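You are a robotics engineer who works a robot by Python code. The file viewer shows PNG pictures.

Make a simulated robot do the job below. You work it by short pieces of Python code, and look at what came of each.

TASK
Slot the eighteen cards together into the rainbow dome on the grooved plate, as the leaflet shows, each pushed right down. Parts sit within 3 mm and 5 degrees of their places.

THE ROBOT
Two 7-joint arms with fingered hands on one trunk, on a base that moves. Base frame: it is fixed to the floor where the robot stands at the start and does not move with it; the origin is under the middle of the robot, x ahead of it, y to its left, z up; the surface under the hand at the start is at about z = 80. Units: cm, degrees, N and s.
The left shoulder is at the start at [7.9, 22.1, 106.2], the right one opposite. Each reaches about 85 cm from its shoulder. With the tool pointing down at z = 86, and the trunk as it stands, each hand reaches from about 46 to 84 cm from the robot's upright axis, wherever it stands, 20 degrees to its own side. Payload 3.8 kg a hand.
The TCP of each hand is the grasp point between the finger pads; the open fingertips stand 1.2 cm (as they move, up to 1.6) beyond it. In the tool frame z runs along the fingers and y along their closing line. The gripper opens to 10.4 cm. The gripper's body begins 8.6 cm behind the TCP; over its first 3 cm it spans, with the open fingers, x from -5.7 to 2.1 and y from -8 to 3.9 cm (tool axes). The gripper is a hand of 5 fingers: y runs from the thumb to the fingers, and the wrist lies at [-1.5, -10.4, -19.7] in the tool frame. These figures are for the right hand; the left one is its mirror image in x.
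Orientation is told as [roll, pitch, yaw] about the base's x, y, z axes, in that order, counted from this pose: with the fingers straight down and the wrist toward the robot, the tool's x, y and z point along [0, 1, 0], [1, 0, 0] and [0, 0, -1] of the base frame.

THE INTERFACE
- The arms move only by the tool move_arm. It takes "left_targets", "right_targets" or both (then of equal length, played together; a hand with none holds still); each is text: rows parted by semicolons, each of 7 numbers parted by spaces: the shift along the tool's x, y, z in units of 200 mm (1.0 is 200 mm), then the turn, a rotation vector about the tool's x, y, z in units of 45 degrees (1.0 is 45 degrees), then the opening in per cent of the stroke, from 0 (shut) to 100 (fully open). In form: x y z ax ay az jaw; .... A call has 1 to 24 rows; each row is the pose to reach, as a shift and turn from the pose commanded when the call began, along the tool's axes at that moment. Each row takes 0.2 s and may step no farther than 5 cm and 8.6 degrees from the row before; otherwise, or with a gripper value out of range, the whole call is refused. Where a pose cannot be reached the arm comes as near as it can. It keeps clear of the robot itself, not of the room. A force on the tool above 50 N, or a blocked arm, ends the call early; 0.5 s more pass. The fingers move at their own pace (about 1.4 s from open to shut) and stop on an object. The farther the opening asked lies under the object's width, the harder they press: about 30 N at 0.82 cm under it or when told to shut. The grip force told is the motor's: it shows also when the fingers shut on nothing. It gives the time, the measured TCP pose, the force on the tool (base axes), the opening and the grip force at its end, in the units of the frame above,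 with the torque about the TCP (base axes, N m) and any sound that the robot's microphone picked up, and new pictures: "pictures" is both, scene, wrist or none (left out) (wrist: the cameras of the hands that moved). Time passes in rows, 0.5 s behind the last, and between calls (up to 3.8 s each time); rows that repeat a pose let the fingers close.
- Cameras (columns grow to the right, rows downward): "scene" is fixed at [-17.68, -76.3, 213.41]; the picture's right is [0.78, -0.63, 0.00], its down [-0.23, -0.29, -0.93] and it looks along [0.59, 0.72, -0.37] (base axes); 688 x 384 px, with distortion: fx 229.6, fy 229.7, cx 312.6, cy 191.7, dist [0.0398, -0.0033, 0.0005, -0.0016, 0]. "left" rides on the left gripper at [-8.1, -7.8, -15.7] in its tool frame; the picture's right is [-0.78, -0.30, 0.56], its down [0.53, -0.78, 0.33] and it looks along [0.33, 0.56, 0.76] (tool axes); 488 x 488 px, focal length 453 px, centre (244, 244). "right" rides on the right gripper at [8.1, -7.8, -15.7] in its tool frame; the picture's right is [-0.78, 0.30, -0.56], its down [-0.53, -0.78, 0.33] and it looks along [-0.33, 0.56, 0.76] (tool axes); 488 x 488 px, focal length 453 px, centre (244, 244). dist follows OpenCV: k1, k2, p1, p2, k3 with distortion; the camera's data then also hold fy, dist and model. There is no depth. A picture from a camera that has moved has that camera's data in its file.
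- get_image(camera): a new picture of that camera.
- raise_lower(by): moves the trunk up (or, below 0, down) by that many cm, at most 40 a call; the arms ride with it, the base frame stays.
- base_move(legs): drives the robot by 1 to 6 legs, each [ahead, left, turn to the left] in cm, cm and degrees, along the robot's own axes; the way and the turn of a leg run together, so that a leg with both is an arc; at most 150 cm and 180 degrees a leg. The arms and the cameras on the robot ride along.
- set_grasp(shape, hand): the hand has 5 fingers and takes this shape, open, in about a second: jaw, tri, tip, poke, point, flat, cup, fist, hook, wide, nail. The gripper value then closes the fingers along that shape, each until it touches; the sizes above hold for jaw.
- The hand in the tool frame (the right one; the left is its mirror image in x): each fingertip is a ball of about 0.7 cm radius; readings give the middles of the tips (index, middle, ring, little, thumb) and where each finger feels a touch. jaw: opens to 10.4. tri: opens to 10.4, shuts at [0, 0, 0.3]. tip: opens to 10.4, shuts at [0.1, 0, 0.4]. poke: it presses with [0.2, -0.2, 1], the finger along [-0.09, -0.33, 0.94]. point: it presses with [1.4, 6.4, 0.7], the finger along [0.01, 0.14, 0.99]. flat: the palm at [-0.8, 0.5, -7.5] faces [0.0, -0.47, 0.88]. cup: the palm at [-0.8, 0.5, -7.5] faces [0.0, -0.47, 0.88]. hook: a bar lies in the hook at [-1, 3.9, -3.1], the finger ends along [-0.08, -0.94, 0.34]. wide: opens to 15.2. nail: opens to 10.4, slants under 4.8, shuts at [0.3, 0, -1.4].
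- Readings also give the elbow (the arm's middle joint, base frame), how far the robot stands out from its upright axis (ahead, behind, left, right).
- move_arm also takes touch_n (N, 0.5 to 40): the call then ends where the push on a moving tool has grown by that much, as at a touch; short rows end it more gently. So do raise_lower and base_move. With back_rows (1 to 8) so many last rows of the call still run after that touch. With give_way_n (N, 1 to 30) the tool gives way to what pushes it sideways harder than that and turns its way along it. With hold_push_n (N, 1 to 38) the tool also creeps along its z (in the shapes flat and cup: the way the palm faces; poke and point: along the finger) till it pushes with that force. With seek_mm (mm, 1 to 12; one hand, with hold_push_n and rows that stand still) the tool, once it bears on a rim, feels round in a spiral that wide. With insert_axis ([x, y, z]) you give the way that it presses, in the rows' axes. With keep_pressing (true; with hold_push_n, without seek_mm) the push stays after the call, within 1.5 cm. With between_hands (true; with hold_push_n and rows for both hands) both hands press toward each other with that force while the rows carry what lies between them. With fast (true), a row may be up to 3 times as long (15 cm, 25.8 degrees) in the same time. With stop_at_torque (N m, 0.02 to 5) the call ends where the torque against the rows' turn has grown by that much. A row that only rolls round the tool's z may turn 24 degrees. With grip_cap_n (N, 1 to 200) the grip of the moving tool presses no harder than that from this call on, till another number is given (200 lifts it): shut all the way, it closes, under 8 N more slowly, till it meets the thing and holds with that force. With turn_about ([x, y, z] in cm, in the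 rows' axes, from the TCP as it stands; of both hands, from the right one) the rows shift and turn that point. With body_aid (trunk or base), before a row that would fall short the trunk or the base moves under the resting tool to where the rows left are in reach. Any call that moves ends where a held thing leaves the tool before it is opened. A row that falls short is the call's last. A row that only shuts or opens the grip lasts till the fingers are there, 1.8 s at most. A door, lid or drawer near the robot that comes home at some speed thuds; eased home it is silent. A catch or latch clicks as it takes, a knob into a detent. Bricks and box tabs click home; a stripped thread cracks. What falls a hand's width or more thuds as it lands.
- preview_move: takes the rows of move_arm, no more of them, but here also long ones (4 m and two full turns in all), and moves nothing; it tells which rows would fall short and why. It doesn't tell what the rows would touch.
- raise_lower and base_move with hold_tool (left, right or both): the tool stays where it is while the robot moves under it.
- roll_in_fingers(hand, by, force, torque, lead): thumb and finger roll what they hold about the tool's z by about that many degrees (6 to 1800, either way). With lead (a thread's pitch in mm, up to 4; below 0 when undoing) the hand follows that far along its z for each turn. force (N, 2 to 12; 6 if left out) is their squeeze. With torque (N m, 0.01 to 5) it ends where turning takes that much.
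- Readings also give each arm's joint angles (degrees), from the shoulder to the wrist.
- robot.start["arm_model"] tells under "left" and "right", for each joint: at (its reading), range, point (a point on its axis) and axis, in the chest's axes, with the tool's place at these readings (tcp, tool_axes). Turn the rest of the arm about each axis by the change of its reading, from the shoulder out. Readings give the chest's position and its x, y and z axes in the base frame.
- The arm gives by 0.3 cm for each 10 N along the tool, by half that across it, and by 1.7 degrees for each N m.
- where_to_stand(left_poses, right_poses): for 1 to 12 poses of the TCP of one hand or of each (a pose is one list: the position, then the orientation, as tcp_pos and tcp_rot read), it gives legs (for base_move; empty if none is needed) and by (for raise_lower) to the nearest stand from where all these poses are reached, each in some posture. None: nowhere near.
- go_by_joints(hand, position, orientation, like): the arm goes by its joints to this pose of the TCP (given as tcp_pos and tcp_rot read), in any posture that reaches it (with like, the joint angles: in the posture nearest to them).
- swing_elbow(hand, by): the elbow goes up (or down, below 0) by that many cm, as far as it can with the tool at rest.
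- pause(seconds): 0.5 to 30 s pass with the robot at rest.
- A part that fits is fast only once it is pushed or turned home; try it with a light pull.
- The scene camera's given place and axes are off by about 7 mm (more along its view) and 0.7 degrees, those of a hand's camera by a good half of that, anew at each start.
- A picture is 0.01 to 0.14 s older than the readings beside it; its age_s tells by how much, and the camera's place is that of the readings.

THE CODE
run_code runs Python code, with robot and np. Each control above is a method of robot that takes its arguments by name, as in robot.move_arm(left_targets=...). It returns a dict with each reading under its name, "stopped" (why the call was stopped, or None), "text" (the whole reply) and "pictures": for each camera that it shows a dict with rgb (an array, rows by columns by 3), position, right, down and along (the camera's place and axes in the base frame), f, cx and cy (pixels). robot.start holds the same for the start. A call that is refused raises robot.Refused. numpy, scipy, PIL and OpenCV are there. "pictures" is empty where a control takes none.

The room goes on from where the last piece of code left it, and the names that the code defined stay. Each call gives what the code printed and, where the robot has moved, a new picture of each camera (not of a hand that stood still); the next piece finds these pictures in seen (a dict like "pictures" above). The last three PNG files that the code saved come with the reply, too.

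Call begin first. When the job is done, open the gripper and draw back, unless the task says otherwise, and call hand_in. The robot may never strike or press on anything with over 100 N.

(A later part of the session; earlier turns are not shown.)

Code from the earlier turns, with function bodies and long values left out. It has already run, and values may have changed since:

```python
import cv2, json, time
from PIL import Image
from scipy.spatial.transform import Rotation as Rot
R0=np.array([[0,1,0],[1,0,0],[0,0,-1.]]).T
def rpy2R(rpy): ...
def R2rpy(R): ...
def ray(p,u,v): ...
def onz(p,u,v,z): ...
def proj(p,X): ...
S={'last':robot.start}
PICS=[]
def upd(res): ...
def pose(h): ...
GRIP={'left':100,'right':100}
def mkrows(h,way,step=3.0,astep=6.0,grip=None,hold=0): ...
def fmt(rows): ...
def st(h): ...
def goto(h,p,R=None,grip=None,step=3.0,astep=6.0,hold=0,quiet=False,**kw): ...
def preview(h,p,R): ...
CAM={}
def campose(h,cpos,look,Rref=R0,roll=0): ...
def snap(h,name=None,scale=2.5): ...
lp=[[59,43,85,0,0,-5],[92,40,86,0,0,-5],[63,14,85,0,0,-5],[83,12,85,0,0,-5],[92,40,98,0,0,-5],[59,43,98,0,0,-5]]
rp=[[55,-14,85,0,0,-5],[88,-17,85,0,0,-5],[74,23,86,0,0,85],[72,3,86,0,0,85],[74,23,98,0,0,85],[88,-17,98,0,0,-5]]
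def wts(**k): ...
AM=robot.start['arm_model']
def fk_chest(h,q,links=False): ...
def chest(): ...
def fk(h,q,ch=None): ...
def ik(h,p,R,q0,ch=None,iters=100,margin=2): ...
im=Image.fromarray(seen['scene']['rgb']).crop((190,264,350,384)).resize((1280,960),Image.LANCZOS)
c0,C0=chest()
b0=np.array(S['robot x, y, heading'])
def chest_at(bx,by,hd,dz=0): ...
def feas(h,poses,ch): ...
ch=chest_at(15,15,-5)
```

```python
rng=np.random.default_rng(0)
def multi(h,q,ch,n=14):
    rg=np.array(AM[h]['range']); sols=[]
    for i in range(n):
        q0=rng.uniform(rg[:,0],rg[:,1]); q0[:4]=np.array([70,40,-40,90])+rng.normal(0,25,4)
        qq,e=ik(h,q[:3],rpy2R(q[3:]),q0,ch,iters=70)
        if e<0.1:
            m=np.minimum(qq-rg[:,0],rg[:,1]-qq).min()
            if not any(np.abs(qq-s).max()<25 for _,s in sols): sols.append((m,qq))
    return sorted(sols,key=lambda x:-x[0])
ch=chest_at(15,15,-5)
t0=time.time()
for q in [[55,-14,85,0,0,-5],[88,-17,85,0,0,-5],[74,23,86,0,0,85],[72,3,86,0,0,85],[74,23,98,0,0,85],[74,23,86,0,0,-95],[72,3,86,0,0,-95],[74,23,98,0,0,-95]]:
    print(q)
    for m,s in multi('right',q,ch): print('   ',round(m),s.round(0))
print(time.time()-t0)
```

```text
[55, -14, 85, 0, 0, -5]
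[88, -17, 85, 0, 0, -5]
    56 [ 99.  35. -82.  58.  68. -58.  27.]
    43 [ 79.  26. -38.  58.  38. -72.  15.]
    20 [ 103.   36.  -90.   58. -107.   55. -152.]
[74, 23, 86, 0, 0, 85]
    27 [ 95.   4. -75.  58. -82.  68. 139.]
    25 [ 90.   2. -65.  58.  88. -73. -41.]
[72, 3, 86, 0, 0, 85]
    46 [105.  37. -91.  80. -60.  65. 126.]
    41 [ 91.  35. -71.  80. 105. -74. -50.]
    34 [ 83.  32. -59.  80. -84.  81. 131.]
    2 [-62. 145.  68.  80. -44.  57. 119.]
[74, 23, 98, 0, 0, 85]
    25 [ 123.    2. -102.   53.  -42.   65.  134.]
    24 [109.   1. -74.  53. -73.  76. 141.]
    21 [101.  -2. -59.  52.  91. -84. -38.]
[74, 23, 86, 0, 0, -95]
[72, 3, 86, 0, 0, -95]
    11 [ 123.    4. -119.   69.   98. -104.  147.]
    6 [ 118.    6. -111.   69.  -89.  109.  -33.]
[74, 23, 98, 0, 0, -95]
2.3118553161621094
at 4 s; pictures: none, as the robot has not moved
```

```python
goto('right',[52,-24,112],[0,0,0])
print(S['right_joint angles'])
q,e=ik('right',[52,-24,112],R0,[90,40,-40,100,62,-100,30]); print(q,e)
res=upd(robot.go_by_joints(hand='right',position=[52,-24,112],orientation=[0,0,0],like=list(map(float,q))))
print(res['text'])
```

```text
right pos [51.98, -24.27, 111.81] rot [0.3, -0.5, -0.2] F [-0.3, -0.4, -0.4] M [0.01, -0.03, -0.01] gap 10.36 gf 0.0 stop None
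[114.1, 57.9, -57.1, 106.0, -101.4, 102.3, -137.0]
[ 116.77   57.73  -60.11  105.26   79.84 -101.77   43.12] 3.238503044543861e-14
time_s: 11.6
left_tcp_pos: [47.32, 30.95, 107.91]
left_tcp_rot: [0.0, 0.1, 0.0]
left_contact_force: [-0.3, 0.7, 1.3]
left_moment: [0.03, 0.02, 0.03]
left_finger_gap: 10.35
left_grasp_force: 0.1
left_shape: jaw
left_fingertips: [[-0.6, 5.8, 0.4], [1.05, 5.87, 0.43], [2.79, 5.97, 0.02], [4.26, 5.73, -1.92], [0.05, -5.87, 0.18]]
left_joint angles: [75.9, 57.7, -12.8, 117.1, 68.9, -115.6, 33.0]
left_elbow: [23.51, 46.47, 100.9]
right_tcp_pos: [52.0, -24.13, 111.85]
right_tcp_rot: [-0.3, -0.1, 0.2]
right_contact_force: [-0.3, 0.5, -0.5]
right_moment: [-0.01, -0.01, 0.02]
right_finger_gap: 10.37
right_grasp_force: 0.1
right_shape: jaw
right_fingertips: [[0.56, 5.79, 0.31], [-1.12, 5.91, 0.39], [-2.79, 6.06, -0.02], [-4.31, 5.72, -1.87], [-0.03, -5.91, 0.23]]
right_joint angles: [115.9, 57.6, -58.8, 105.5, 79.3, -102.3, 42.9]
right_elbow: [25.09, -45.42, 110.98]
trunk travel left (down, up): [-15.0, 30.6]
robot x, y, heading: [-0.27, 0.18, 0.0]
stands out: [59.6, 31.6, 54.4, 53.1]
chest position: [4.08, 0.06, 107.05]
chest axes: [[0.9695, 0.0, -0.245], [0.0, 1.0, 0.0], [0.245, 0.0, 0.9695]]
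at 12 s; pictures: scene, right
```

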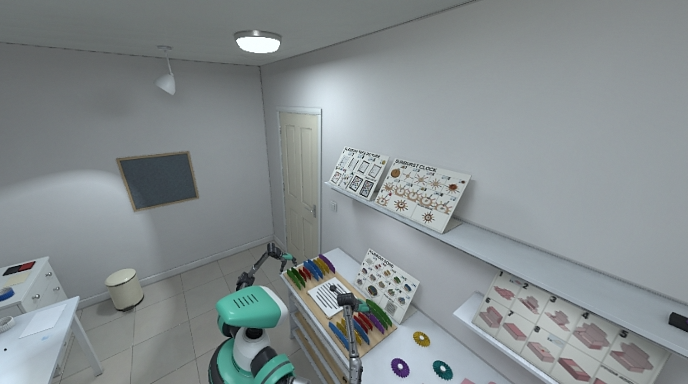

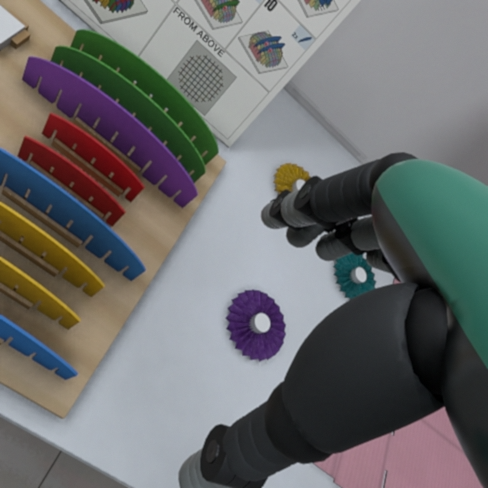

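```python
res=upd(robot.base_move(legs=[[0,11,-5],[13.5,0,0]]))
print(res['text'])
```

```text
time_s: 14.8
left_tcp_pos: [63.76, 36.35, 107.88]
left_tcp_rot: [-0.1, -0.1, -5.1]
left_contact_force: [0.2, -0.6, 0.2]
left_moment: [-0.01, -0.01, -0.03]
left_finger_gap: 10.35
left_grasp_force: 0.0
left_shape: jaw
left_fingertips: [[-0.6, 5.8, 0.4], [1.05, 5.87, 0.43], [2.79, 5.97, 0.02], [4.26, 5.73, -1.92], [0.05, -5.87, 0.18]]
left_joint angles: [76.0, 57.7, -12.9, 117.1, 68.9, -115.6, 33.0]
left_elbow: [41.6, 54.1, 101.13]
right_tcp_pos: [63.47, -18.69, 111.91]
right_tcp_rot: [0.1, 0.1, -4.9]
right_contact_force: [0.3, 0.0, -0.1]
right_moment: [-0.02, -0.03, 0.01]
right_finger_gap: 10.37
right_grasp_force: 0.0
right_shape: jaw
right_fingertips: [[0.56, 5.79, 0.31], [-1.12, 5.91, 0.39], [-2.79, 6.06, -0.02], [-4.31, 5.72, -1.87], [-0.03, -5.91, 0.23]]
right_joint angles: [115.9, 57.4, -58.8, 105.3, 79.6, -102.4, 43.0]
right_elbow: [34.73, -37.64, 111.17]
trunk travel left (down, up): [-14.9, 30.8]
robot x, y, heading: [13.79, 9.82, -5.0]
stands out: [59.6, 36.5, 54.4, 53.0]
chest position: [17.92, 9.32, 107.02]
chest axes: [[0.9658, -0.0861, -0.2448], [0.0888, 0.9961, 0.0], [0.2438, -0.0217, 0.9696]]
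at 15 s; pictures: scene, right, left
```

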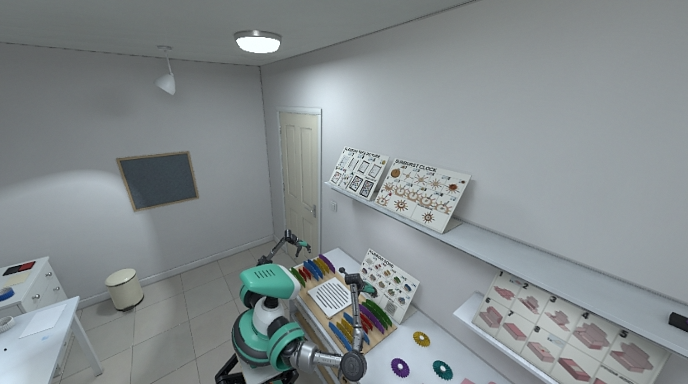

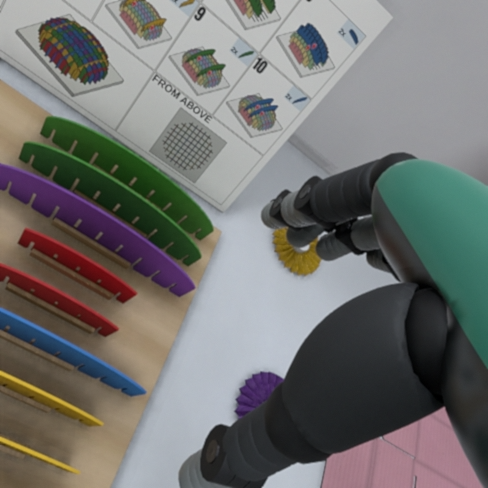

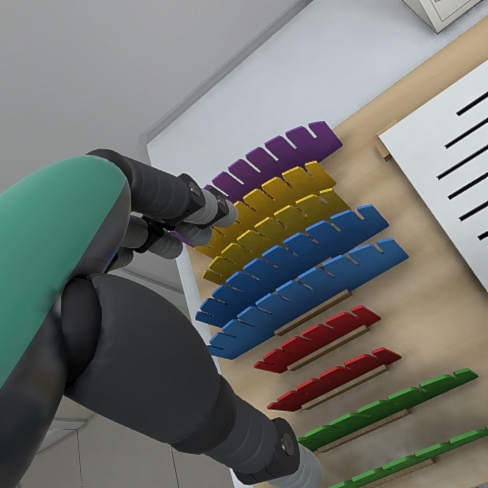

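```python
def grip(h,g,n=1,**kw):
    GRIP[h]=g
    return upd(robot.move_arm(**{h+'_targets':fmt([[0,0,0,0,0,0,g]]*n)},**kw))
ims=[]
for shape in('jaw','tri','tip'):
    upd(robot.set_grasp(shape=shape,hand='left'))
    for g in (30,20,10,3,0):
        grip('left',g,2)
        print(shape,g,S['left_finger_gap'],S['left_grasp_force'],S['left_fingertips'])
        if g in(20,0): ims.append(robot.get_image(camera='left')['pictures']['left']['rgb'])
print(S['last']['text'])
Image.fromarray(np.vstack([np.hstack(ims[0::2]),np.hstack(ims[1::2])])).save('a.png')
```

```text
jaw 30 3.14 0.1 [[-0.62, 2.27, 0.36], [1.08, 2.28, 0.39], [2.63, 2.26, 0.05], [4.32, 2.62, -1.18], [0.04, -2.35, 0.26]]
jaw 20 2.1 0.1 [[-0.67, 1.6, 0.4], [1.09, 1.7, 0.42], [2.67, 1.83, 0.05], [4.24, 2.04, -1.21], [0.0, -1.53, 0.13]]
jaw 10 1.12 0.0 [[-0.62, 1.0, 0.31], [1.08, 1.1, 0.3], [2.72, 1.23, 0.05], [4.32, 1.48, -1.23], [-0.02, -0.76, 0.14]]
jaw 3 0.54 0.0 [[-0.6, 0.79, 0.29], [1.09, 0.83, 0.23], [2.7, 0.92, 0.0], [4.36, 1.15, -1.2], [-0.01, -0.61, 0.14]]
jaw 0 0.0 30.0 [[-0.75, 0.07, 0.31], [1.04, 0.4, 0.29], [2.74, 0.47, 0.09], [4.32, 0.5, -1.21], [0.09, 0.61, -0.15]]
tri 30 3.25 0.1 [[-0.88, 2.3, 0.41], [0.9, 2.21, 0.43], [2.49, -0.76, -5.54], [3.61, -0.77, -6.17], [0.05, -2.29, 0.25]]
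tri 20 1.99 0.1 [[-0.87, 1.65, 0.44], [0.88, 1.65, 0.31], [2.49, -0.76, -5.54], [3.61, -0.77, -6.17], [-0.01, -1.8, 0.26]]
tri 10 0.86 0.0 [[-0.82, 1.27, 0.47], [0.88, 1.14, 0.44], [2.47, -0.76, -5.57], [3.61, -0.77, -6.17], [0.06, -1.32, 0.34]]
tri 3 0.36 0.1 [[-0.89, 0.79, 0.34], [0.83, 0.79, 0.41], [2.46, -0.69, -5.52], [3.61, -0.77, -6.17], [0.03, -0.9, 0.23]]
tri 0 0.0 30.0 [[-0.75, -0.1, 0.23], [1.03, -0.67, -0.35], [2.52, -0.74, -5.97], [3.59, -0.82, -6.54], [0.06, 1.24, -0.35]]
tip 30 2.95 0.0 [[0.06, 2.28, 0.36], [0.86, -0.41, -4.67], [2.58, -0.64, -5.52], [3.59, -0.85, -6.19], [0.0, -2.41, 0.25]]
tip 20 1.82 0.0 [[0.02, 1.53, 0.42], [0.86, -0.41, -4.67], [2.58, -0.64, -5.52], [3.59, -0.85, -6.19], [-0.05, -1.67, 0.32]]
tip 10 0.88 0.1 [[-0.1, 1.02, 0.46], [0.86, -0.41, -4.67], [2.5, -0.76, -5.62], [3.75, -0.82, -6.2], [0.0, -1.08, 0.27]]
tip 3 0.47 0.0 [[-0.09, 0.88, 0.4], [0.86, -0.41, -4.67], [2.5, -0.76, -5.62], [3.56, -0.84, -6.21], [-0.01, -0.93, 0.38]]
tip 0 0.02 29.6 [[-0.22, 0.28, 0.46], [0.86, -0.35, -5.0], [2.4, -0.68, -5.8], [3.6, -0.85, -6.43], [0.23, -0.29, 0.25]]
time_s: 36.9
left_tcp_pos: [63.8, 36.34, 107.85]
left_tcp_rot: [-0.1, -0.1, -5.1]
left_contact_force: [-0.3, -0.5, -0.9]
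left_mean force: [-0.03, 0.01, -0.22]
left_moment: [0.0, 0.0, -0.01]
left_finger_gap: 0.02
left_grasp_force: 29.6
left_shape: tip
left_fingertips: [[-0.22, 0.28, 0.46], [0.86, -0.35, -5.0], [2.4, -0.68, -5.8], [3.6, -0.85, -6.43], [0.23, -0.29, 0.25]]
left_joint angles: [75.9, 57.7, -12.9, 117.1, 68.9, -115.6, 33.0]
left_elbow: [41.6, 54.1, 101.13]
right_tcp_pos: [63.51, -18.7, 111.87]
right_tcp_rot: [0.1, 0.1, -4.9]
right_contact_force: [0.5, 0.4, 1.0]
right_mean force: [-0.11, 0.03, -0.26]
right_moment: [-0.02, -0.03, -0.02]
right_finger_gap: 10.37
right_grasp_force: 0.0
right_shape: jaw
right_fingertips: [[0.56, 5.79, 0.31], [-1.12, 5.91, 0.39], [-2.79, 6.06, -0.02], [-4.31, 5.72, -1.87], [-0.03, -5.91, 0.23]]
right_joint angles: [115.9, 57.4, -58.8, 105.3, 79.6, -102.4, 43.0]
right_elbow: [34.73, -37.64, 111.17]
left joints allow a turn about the tool's z of: [110.0, -120.0]
trunk travel left (down, up): [-14.9, 30.8]
robot x, y, heading: [13.78, 9.82, -5.0]
stands out: [59.6, 36.5, 54.4, 53.0]
chest position: [17.96, 9.32, 107.01]
chest axes: [[0.9656, -0.086, -0.2452], [0.0888, 0.9961, 0.0], [0.2443, -0.0218, 0.9695]]
at 37 s; pictures: scene, left, a.png
```

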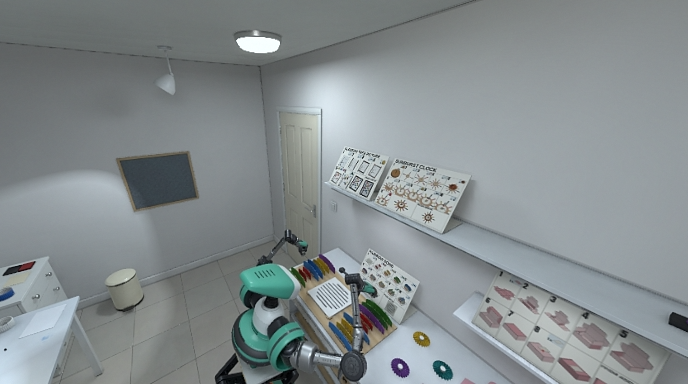

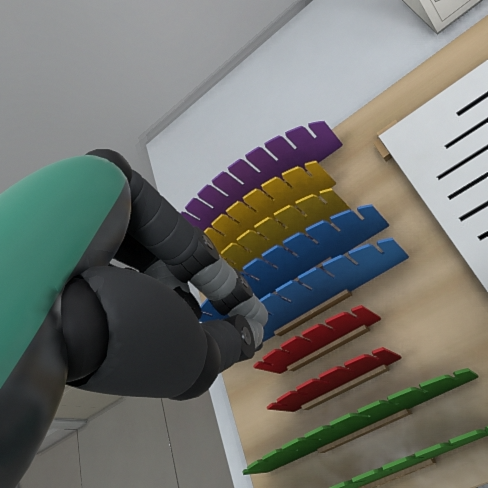

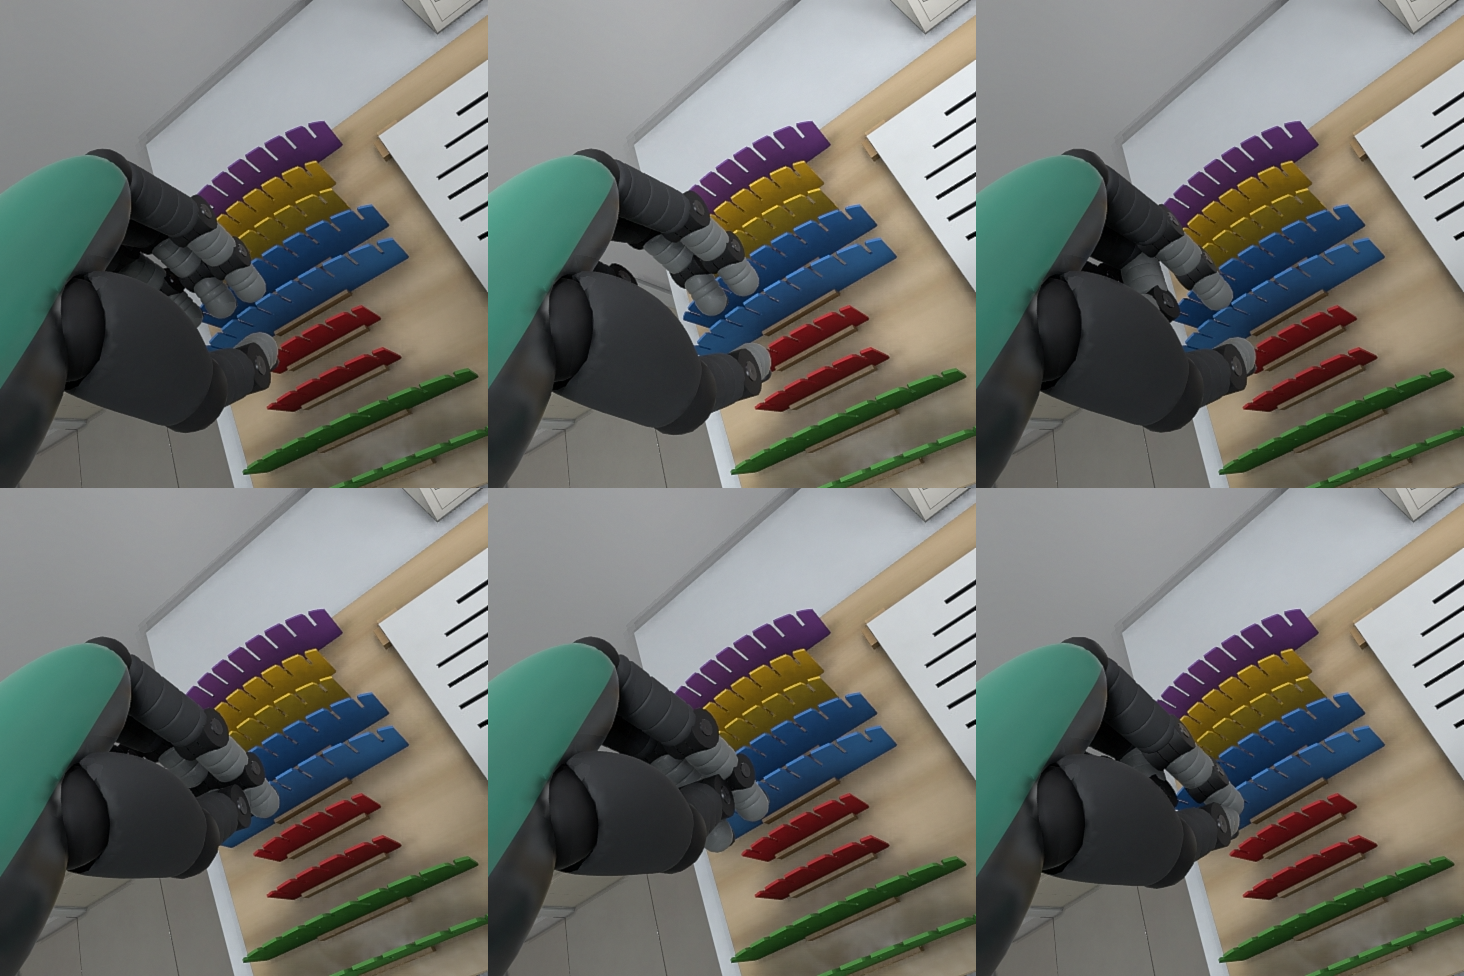

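```python
upd(robot.set_grasp(shape='tri',hand='left')); grip('left',12)
upd(robot.set_grasp(shape='tri',hand='right')); grip('right',12)
CAM['left']=(np.array([-8.1,-7.8,-15.7]),CAM['left'][1]); CAM['right']=(np.array([8.1,-7.8,-15.7]),CAM['right'][1])
def viewpose(h,target,dist,rpy,uv=None):
    if uv is None: uv=(330,200) if h=='left' else (158,200)
    R=rpy2R(rpy); t,Rc=CAM[h]; d=R@Rc@np.array([(uv[0]-244)/452.7,(uv[1]-244)/452.7,1]); d/=np.linalg.norm(d)
    return np.array(target)-d*dist-R@t,R
def reach(h,p,R):
    if np.shape(R)==(3,): R=rpy2R(R)
    q,e=ik(h,p,R,S[h+'_joint angles'],iters=50); return e
PC=np.array([73,13,82.])
views=[(42,[0,0,-5]),(40,[0,20,-5]),(40,[-15,15,-25]),(42,[10,10,20]),(36,[0,0,-40]),(40,[0,10,-65]),(45,[15,0,-5]),(34,[-10,25,10])]
for d,rpy in views:
    p,R=viewpose('left',PC,d,rpy); print(p,rpy,round(reach('left',p,R),2))
```

```text
[ 57.42  16.95 100.56] [0, 0, -5] 0.0
[ 65.22  16.53 102.94] [0, 20, -5] 0.0
[ 66.77  23.76 100.9 ] [-15, 15, -25] 0.0
[ 61.61   8.12 103.19] [10, 10, 20] 0.0
[65.6  23.6  95.66] [0, 0, -40] 0.0
[ 70.68  24.69 101.23] [0, 10, -65] 0.0
[ 55.22  11.21 102.85] [15, 0, -5] 0.0
[66.55 17.61 96.97] [-10, 25, 10] 0.0
at 43 s; pictures: scene, right, left
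```

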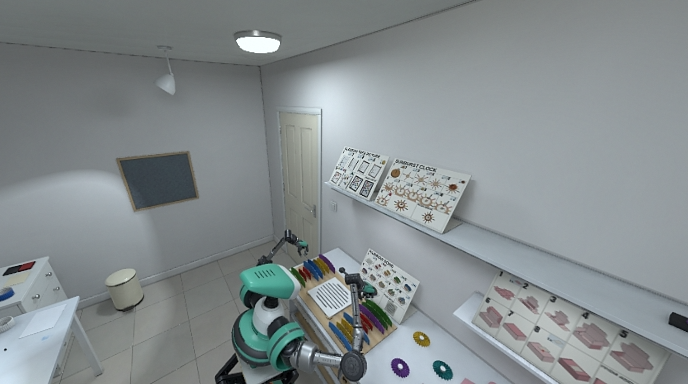

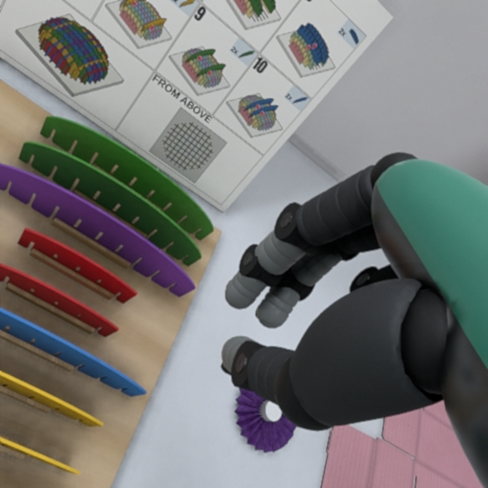

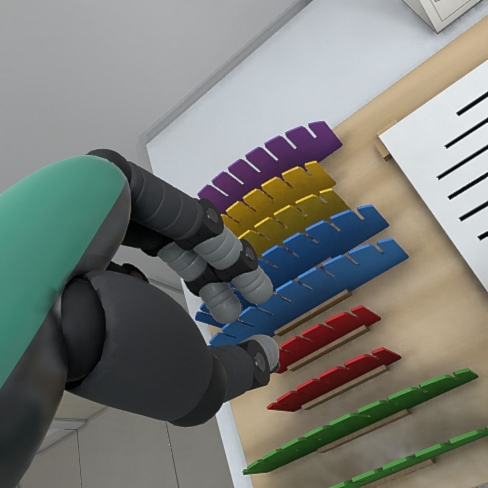

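```python
def mont(idx,name='a',cols=4,scale=1.0):
    ims=[PICS[i]['rgb'] if isinstance(i,(int,np.integer)) else i for i in idx]
    while len(ims)%cols: ims.append(np.zeros_like(ims[0]))
    im=Image.fromarray(np.vstack([np.hstack(ims[i:i+cols]) for i in range(0,len(ims),cols)]))
    if scale!=1: im=im.resize((int(im.width*scale),int(im.height*scale)),Image.LANCZOS)
    im.save(name+'.png')
def snap(h,name=None,scale=2.5,quiet=False):
    res=robot.get_image(camera=h)
    p=dict(res['pictures'][h]); p['hand']=h
    if h!='scene':
        p['tcp']=pose(h); p['base']=S['robot x, y, heading']; p['tips']=S[h+'_fingertips']; p['q']=S[h+'_joint angles']; p['chest']=chest()
    PICS.append(p)
    if name:
        im=Image.fromarray(p['rgb']); im.resize((int(im.width*scale),int(im.height*scale)),Image.LANCZOS).save(name+'.png')
    if not quiet: print('pic',len(PICS)-1)
    return len(PICS)-1
idx=[]
for d,rpy in views:
    p,R=viewpose('left',PC,d,rpy); goto('left',p,R,hold=2); idx.append(snap('left'))
    if S['stopped']: break
mont(idx)
for i in idx:
    p=PICS[i]; t,R=p['tcp']; print(R.T@(p['position']-t), Rot.from_matrix(CAM['left'][1].T@R.T@np.stack([p['right'],p['down'],p['along']],1)).as_rotvec(degrees=True))
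```

```text
left pos [57.26, 17.06, 100.48] rot [-0.1, -0.1, -5.1] F [-0.1, 0.4, 0.0] M [0.0, -0.01, -0.02] gap 1.19 gf 0.1 stop None
pic 2
left pos [65.07, 16.72, 102.89] rot [0.1, 20.5, -4.9] F [0.2, 0.2, 0.4] M [-0.02, 0.0, 0.0] gap 1.19 gf 0.1 stop None
pic 3
left pos [67.05, 23.54, 100.91] rot [-14.6, 14.6, -24.8] F [-0.1, -1.1, 0.3] M [0.02, 0.01, 0.03] gap 1.19 gf 0.0 stop None
pic 4
left pos [61.41, 8.1, 103.33] rot [10.1, 10.2, 20.2] F [0.4, 0.5, 0.6] M [0.0, -0.02, 0.01] gap 1.19 gf 0.0 stop None
pic 5
left pos [65.86, 23.54, 95.59] rot [0.0, -0.4, -40.1] F [0.0, -0.7, 0.7] M [-0.01, 0.03, -0.04] gap 1.19 gf 0.0 stop None
pic 6
left pos [70.77, 24.71, 101.21] rot [-0.4, 10.1, -65.4] F [-0.3, -0.8, -0.7] M [-0.01, -0.03, 0.02] gap 1.19 gf 0.1 stop None
pic 7
left pos [55.11, 11.24, 102.78] rot [15.5, -0.1, -4.9] F [0.2, -0.1, 0.8] M [-0.03, 0.02, 0.01] gap 1.19 gf 0.0 stop None
pic 8
left pos [66.6, 17.59, 96.96] rot [-10.3, 25.2, 10.0] F [1.4, -0.6, 0.6] M [0.0, 0.01, -0.01] gap 1.19 gf 0.1 stop None
pic 9
[ -8.13  -7.69 -15.92] [-0.32 -0.06  0.13]
[ -8.32  -7.77 -15.81] [-0.1   0.02 -0.03]
[ -8.19  -7.91 -15.71] [-0.03 -0.15  0.01]
[ -8.2   -7.75 -15.88] [-0.05  0.06  0.09]
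[ -8.23  -7.66 -15.85] [-0.09 -0.01  0.12]
[ -8.23  -7.77 -15.76] [-0.01  0.14 -0.11]
[ -8.15  -7.73 -15.86] [-0.01  0.19 -0.02]
[ -8.18  -7.97 -15.74] [ 0.02 -0.03 -0.09]
at 60 s; pictures: scene, left, a.png
```

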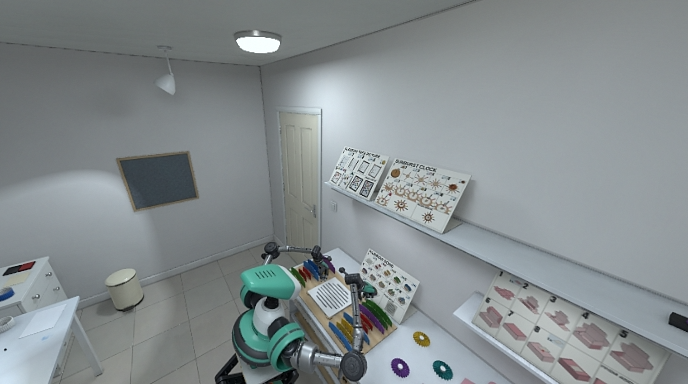

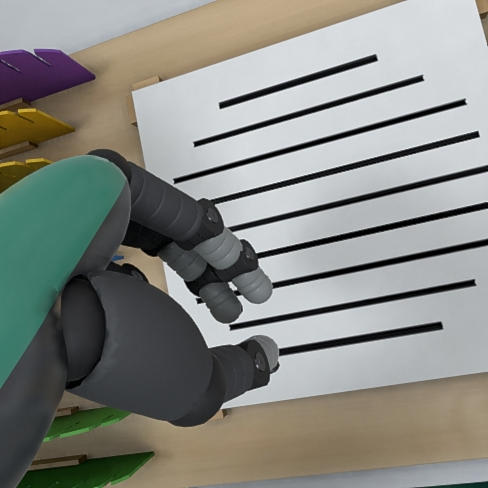

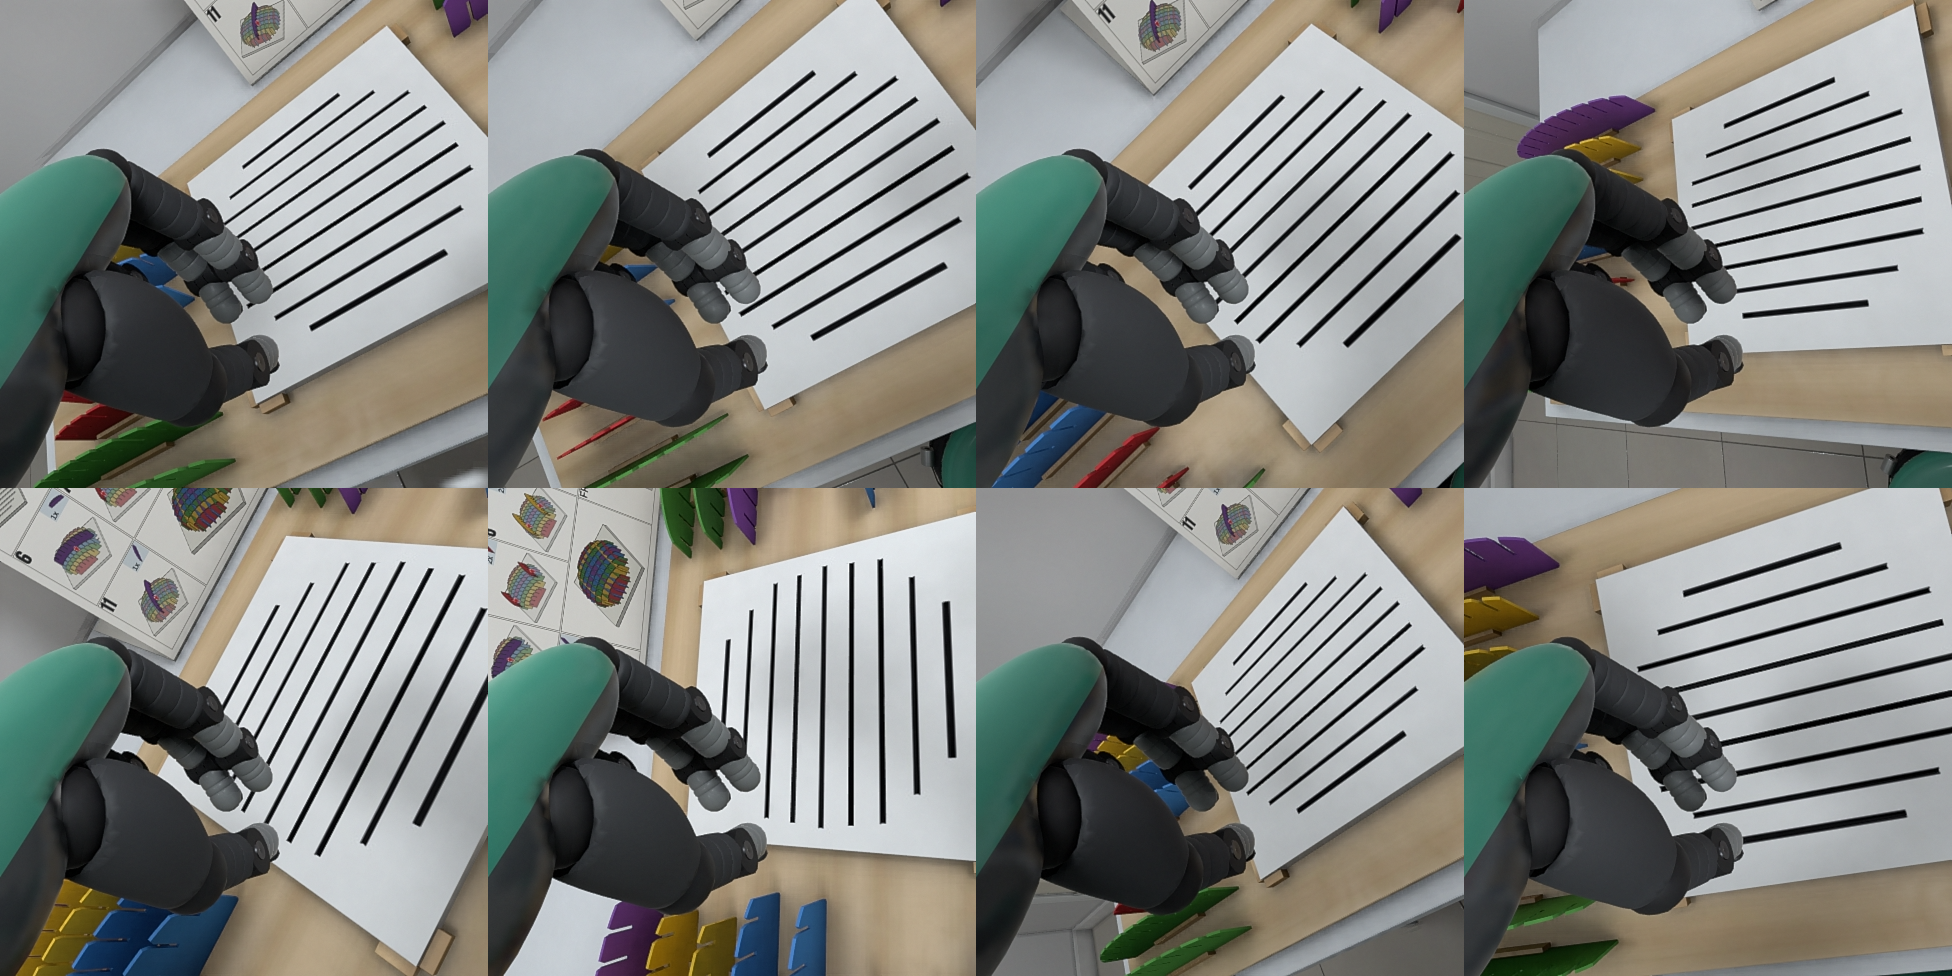

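```python
def crop(i,box,name='a',scale=6):
    im=Image.fromarray(PICS[i]['rgb'] if not isinstance(i,np.ndarray) else i).crop(box); im=im.resize((im.width*scale,im.height*scale),Image.BICUBIC)
    if name: im.save(name+'.png')
    return im
def gam(a,g=0.5): return (255*(a/255.)**g).astype(np.uint8)
crop(gam(PICS[9]['rgb']),(330,230,488,350),'a',8)
crop(gam(PICS[7]['rgb']),(330,230,488,350),'b',8)
crop(gam(PICS[7]['rgb']),(330,50,488,170),'c',8)
```

```text
at 60 s; pictures: a.png, b.png, c.png
```

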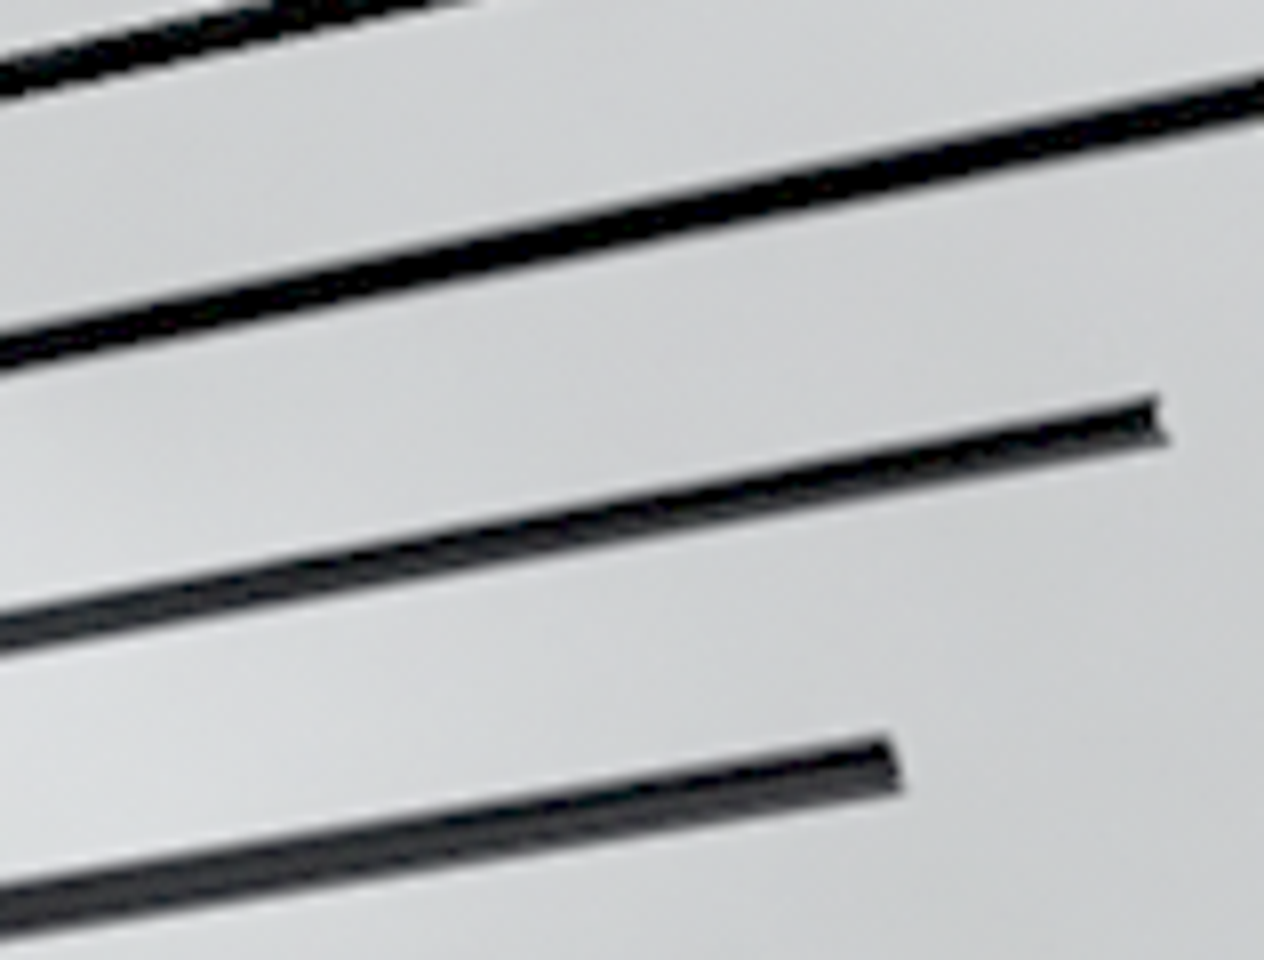

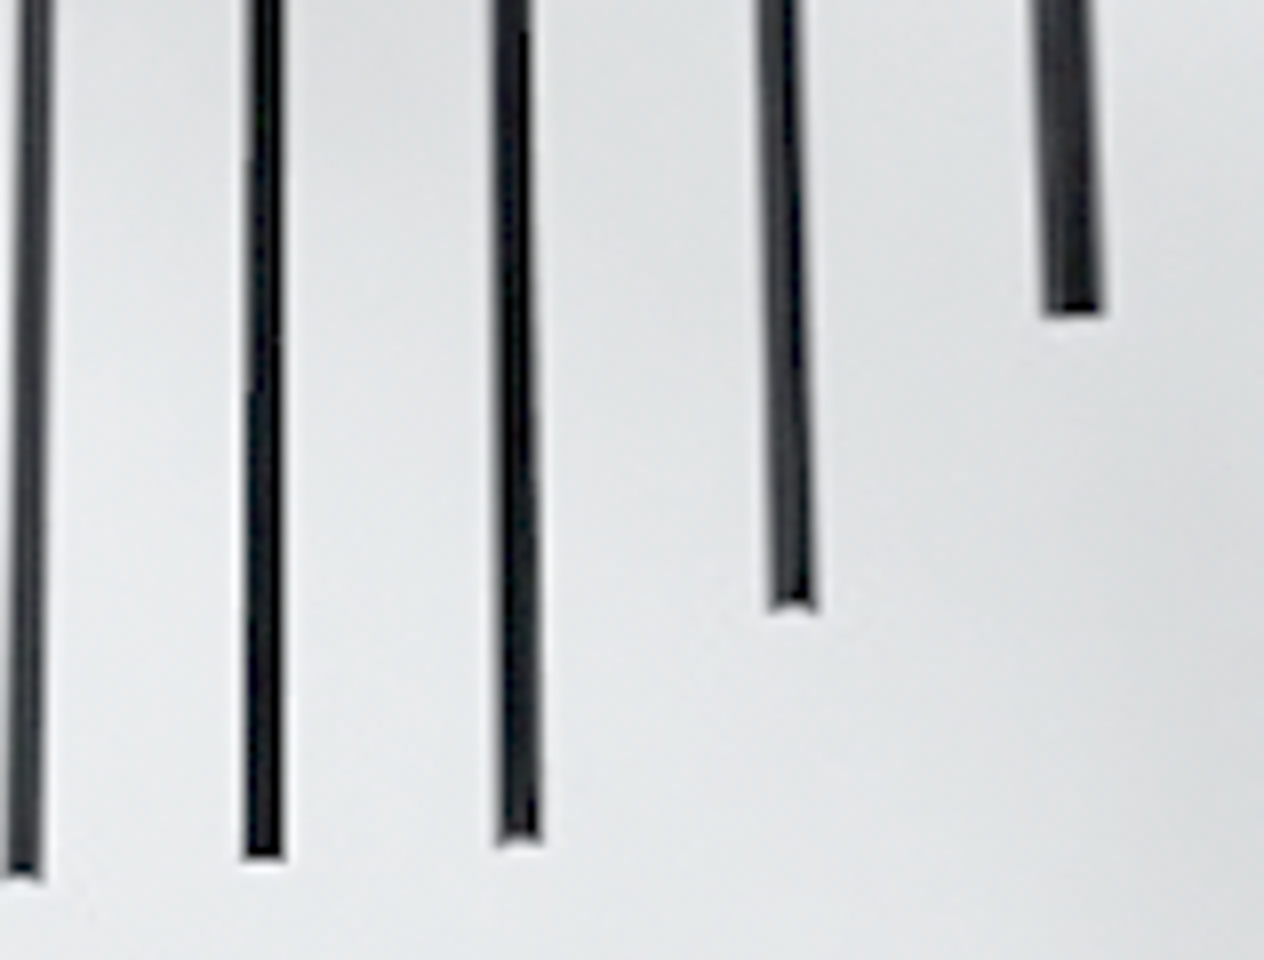

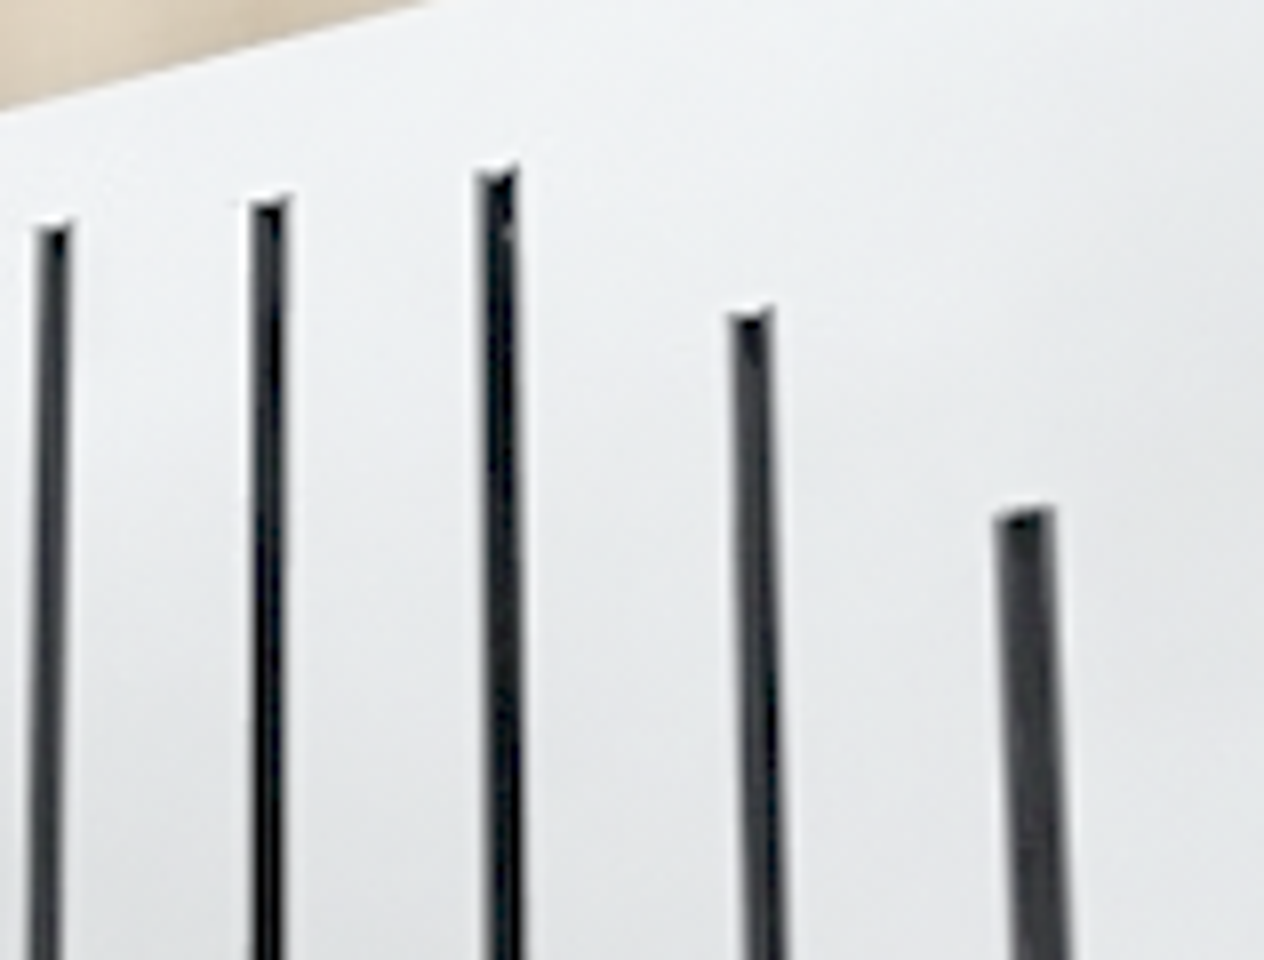

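```python
goto('left',[64,45,103],[0,0,-5])
views=[(42,[0,0,-5]),(40,[0,20,-5]),(40,[15,15,20]),(36,[0,0,35]),(40,[0,10,60]),(40,[0,0,85]),(36,[15,5,85]),(42,[-10,10,10]),(34,[10,25,-15])]
vs=[viewpose('right',PC,d,rpy) for d,rpy in views]
for (p,R),v in zip(vs,views): print(p,v,round(reach('right',p,R),2))
idxR=[]
for p,R in vs:
    if reach('right',p,R)>0.1: continue
    goto('right',p,R,hold=2); idxR.append(snap('right'))
    if S['stopped']: break
mont(idxR,cols=5,scale=0.8)
```

```text
left pos [63.91, 44.85, 103.02] rot [-0.1, -0.2, -5.0] F [-1.0, 0.3, 0.1] M [0.01, 0.02, 0.0] gap 1.19 gf 0.0 stop None
[ 57.1   11.81 100.64] (42, [0, 0, -5]) 0.0
[ 64.86  10.86 102.98] (40, [0, 20, -5]) 0.0
[ 65.99   2.85 100.94] (40, [15, 15, 20]) 0.0
[64.79  3.14 95.74] (36, [0, 0, 35]) 0.0
[ 69.74   1.67 101.29] (40, [0, 10, 60]) 0.0
[74.55 -1.81 99.01] (40, [0, 0, 85]) 0.0
[78.8   1.2  95.43] (36, [15, 5, 85]) 2.62
[ 60.83  11.57 103.25] (42, [-10, 10, 10]) 0.0
[66.29  8.92 96.99] (34, [10, 25, -15]) 0.0
right pos [57.22, 11.8, 100.66] rot [0.0, 0.1, -4.9] F [0.0, 0.4, -0.4] M [-0.03, 0.02, 0.0] gap 0.97 gf 0.0 stop None
pic 10
right pos [64.7, 10.94, 102.99] rot [0.2, 20.1, -4.8] F [-0.1, 1.1, 0.7] M [-0.01, -0.02, 0.04] gap 0.97 gf 0.2 stop None
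pic 11
right pos [65.97, 2.93, 101.02] rot [14.5, 14.9, 19.4] F [0.3, -0.3, -0.7] M [-0.04, -0.03, -0.02] gap 0.97 gf 0.1 stop None
pic 12
right pos [64.73, 2.95, 95.61] rot [0.2, -0.2, 35.3] F [-0.8, -0.2, 0.3] M [0.03, -0.02, -0.01] gap 0.97 gf 0.1 stop None
pic 13
right pos [69.88, 1.77, 101.45] rot [0.3, 10.2, 60.3] F [-0.7, 0.7, -0.6] M [0.0, 0.02, 0.01] gap 0.97 gf 0.1 stop None
pic 14
right pos [74.6, -1.97, 98.89] rot [-0.2, -0.2, 84.7] F [-0.2, -0.7, 0.6] M [0.0, -0.01, 0.01] gap 0.97 gf 0.0 stop None
pic 15
right pos [60.97, 11.56, 103.27] rot [-10.2, 9.9, 10.1] F [0.5, 0.6, 1.0] M [-0.01, 0.03, -0.02] gap 0.97 gf 0.1 stop None
pic 16
right pos [66.06, 9.06, 96.83] rot [9.9, 25.1, -15.2] F [0.9, 0.6, 1.0] M [-0.04, 0.02, -0.02] gap 0.97 gf 0.0 stop None
pic 17
at 79 s; pictures: scene, right, left, a.png
```

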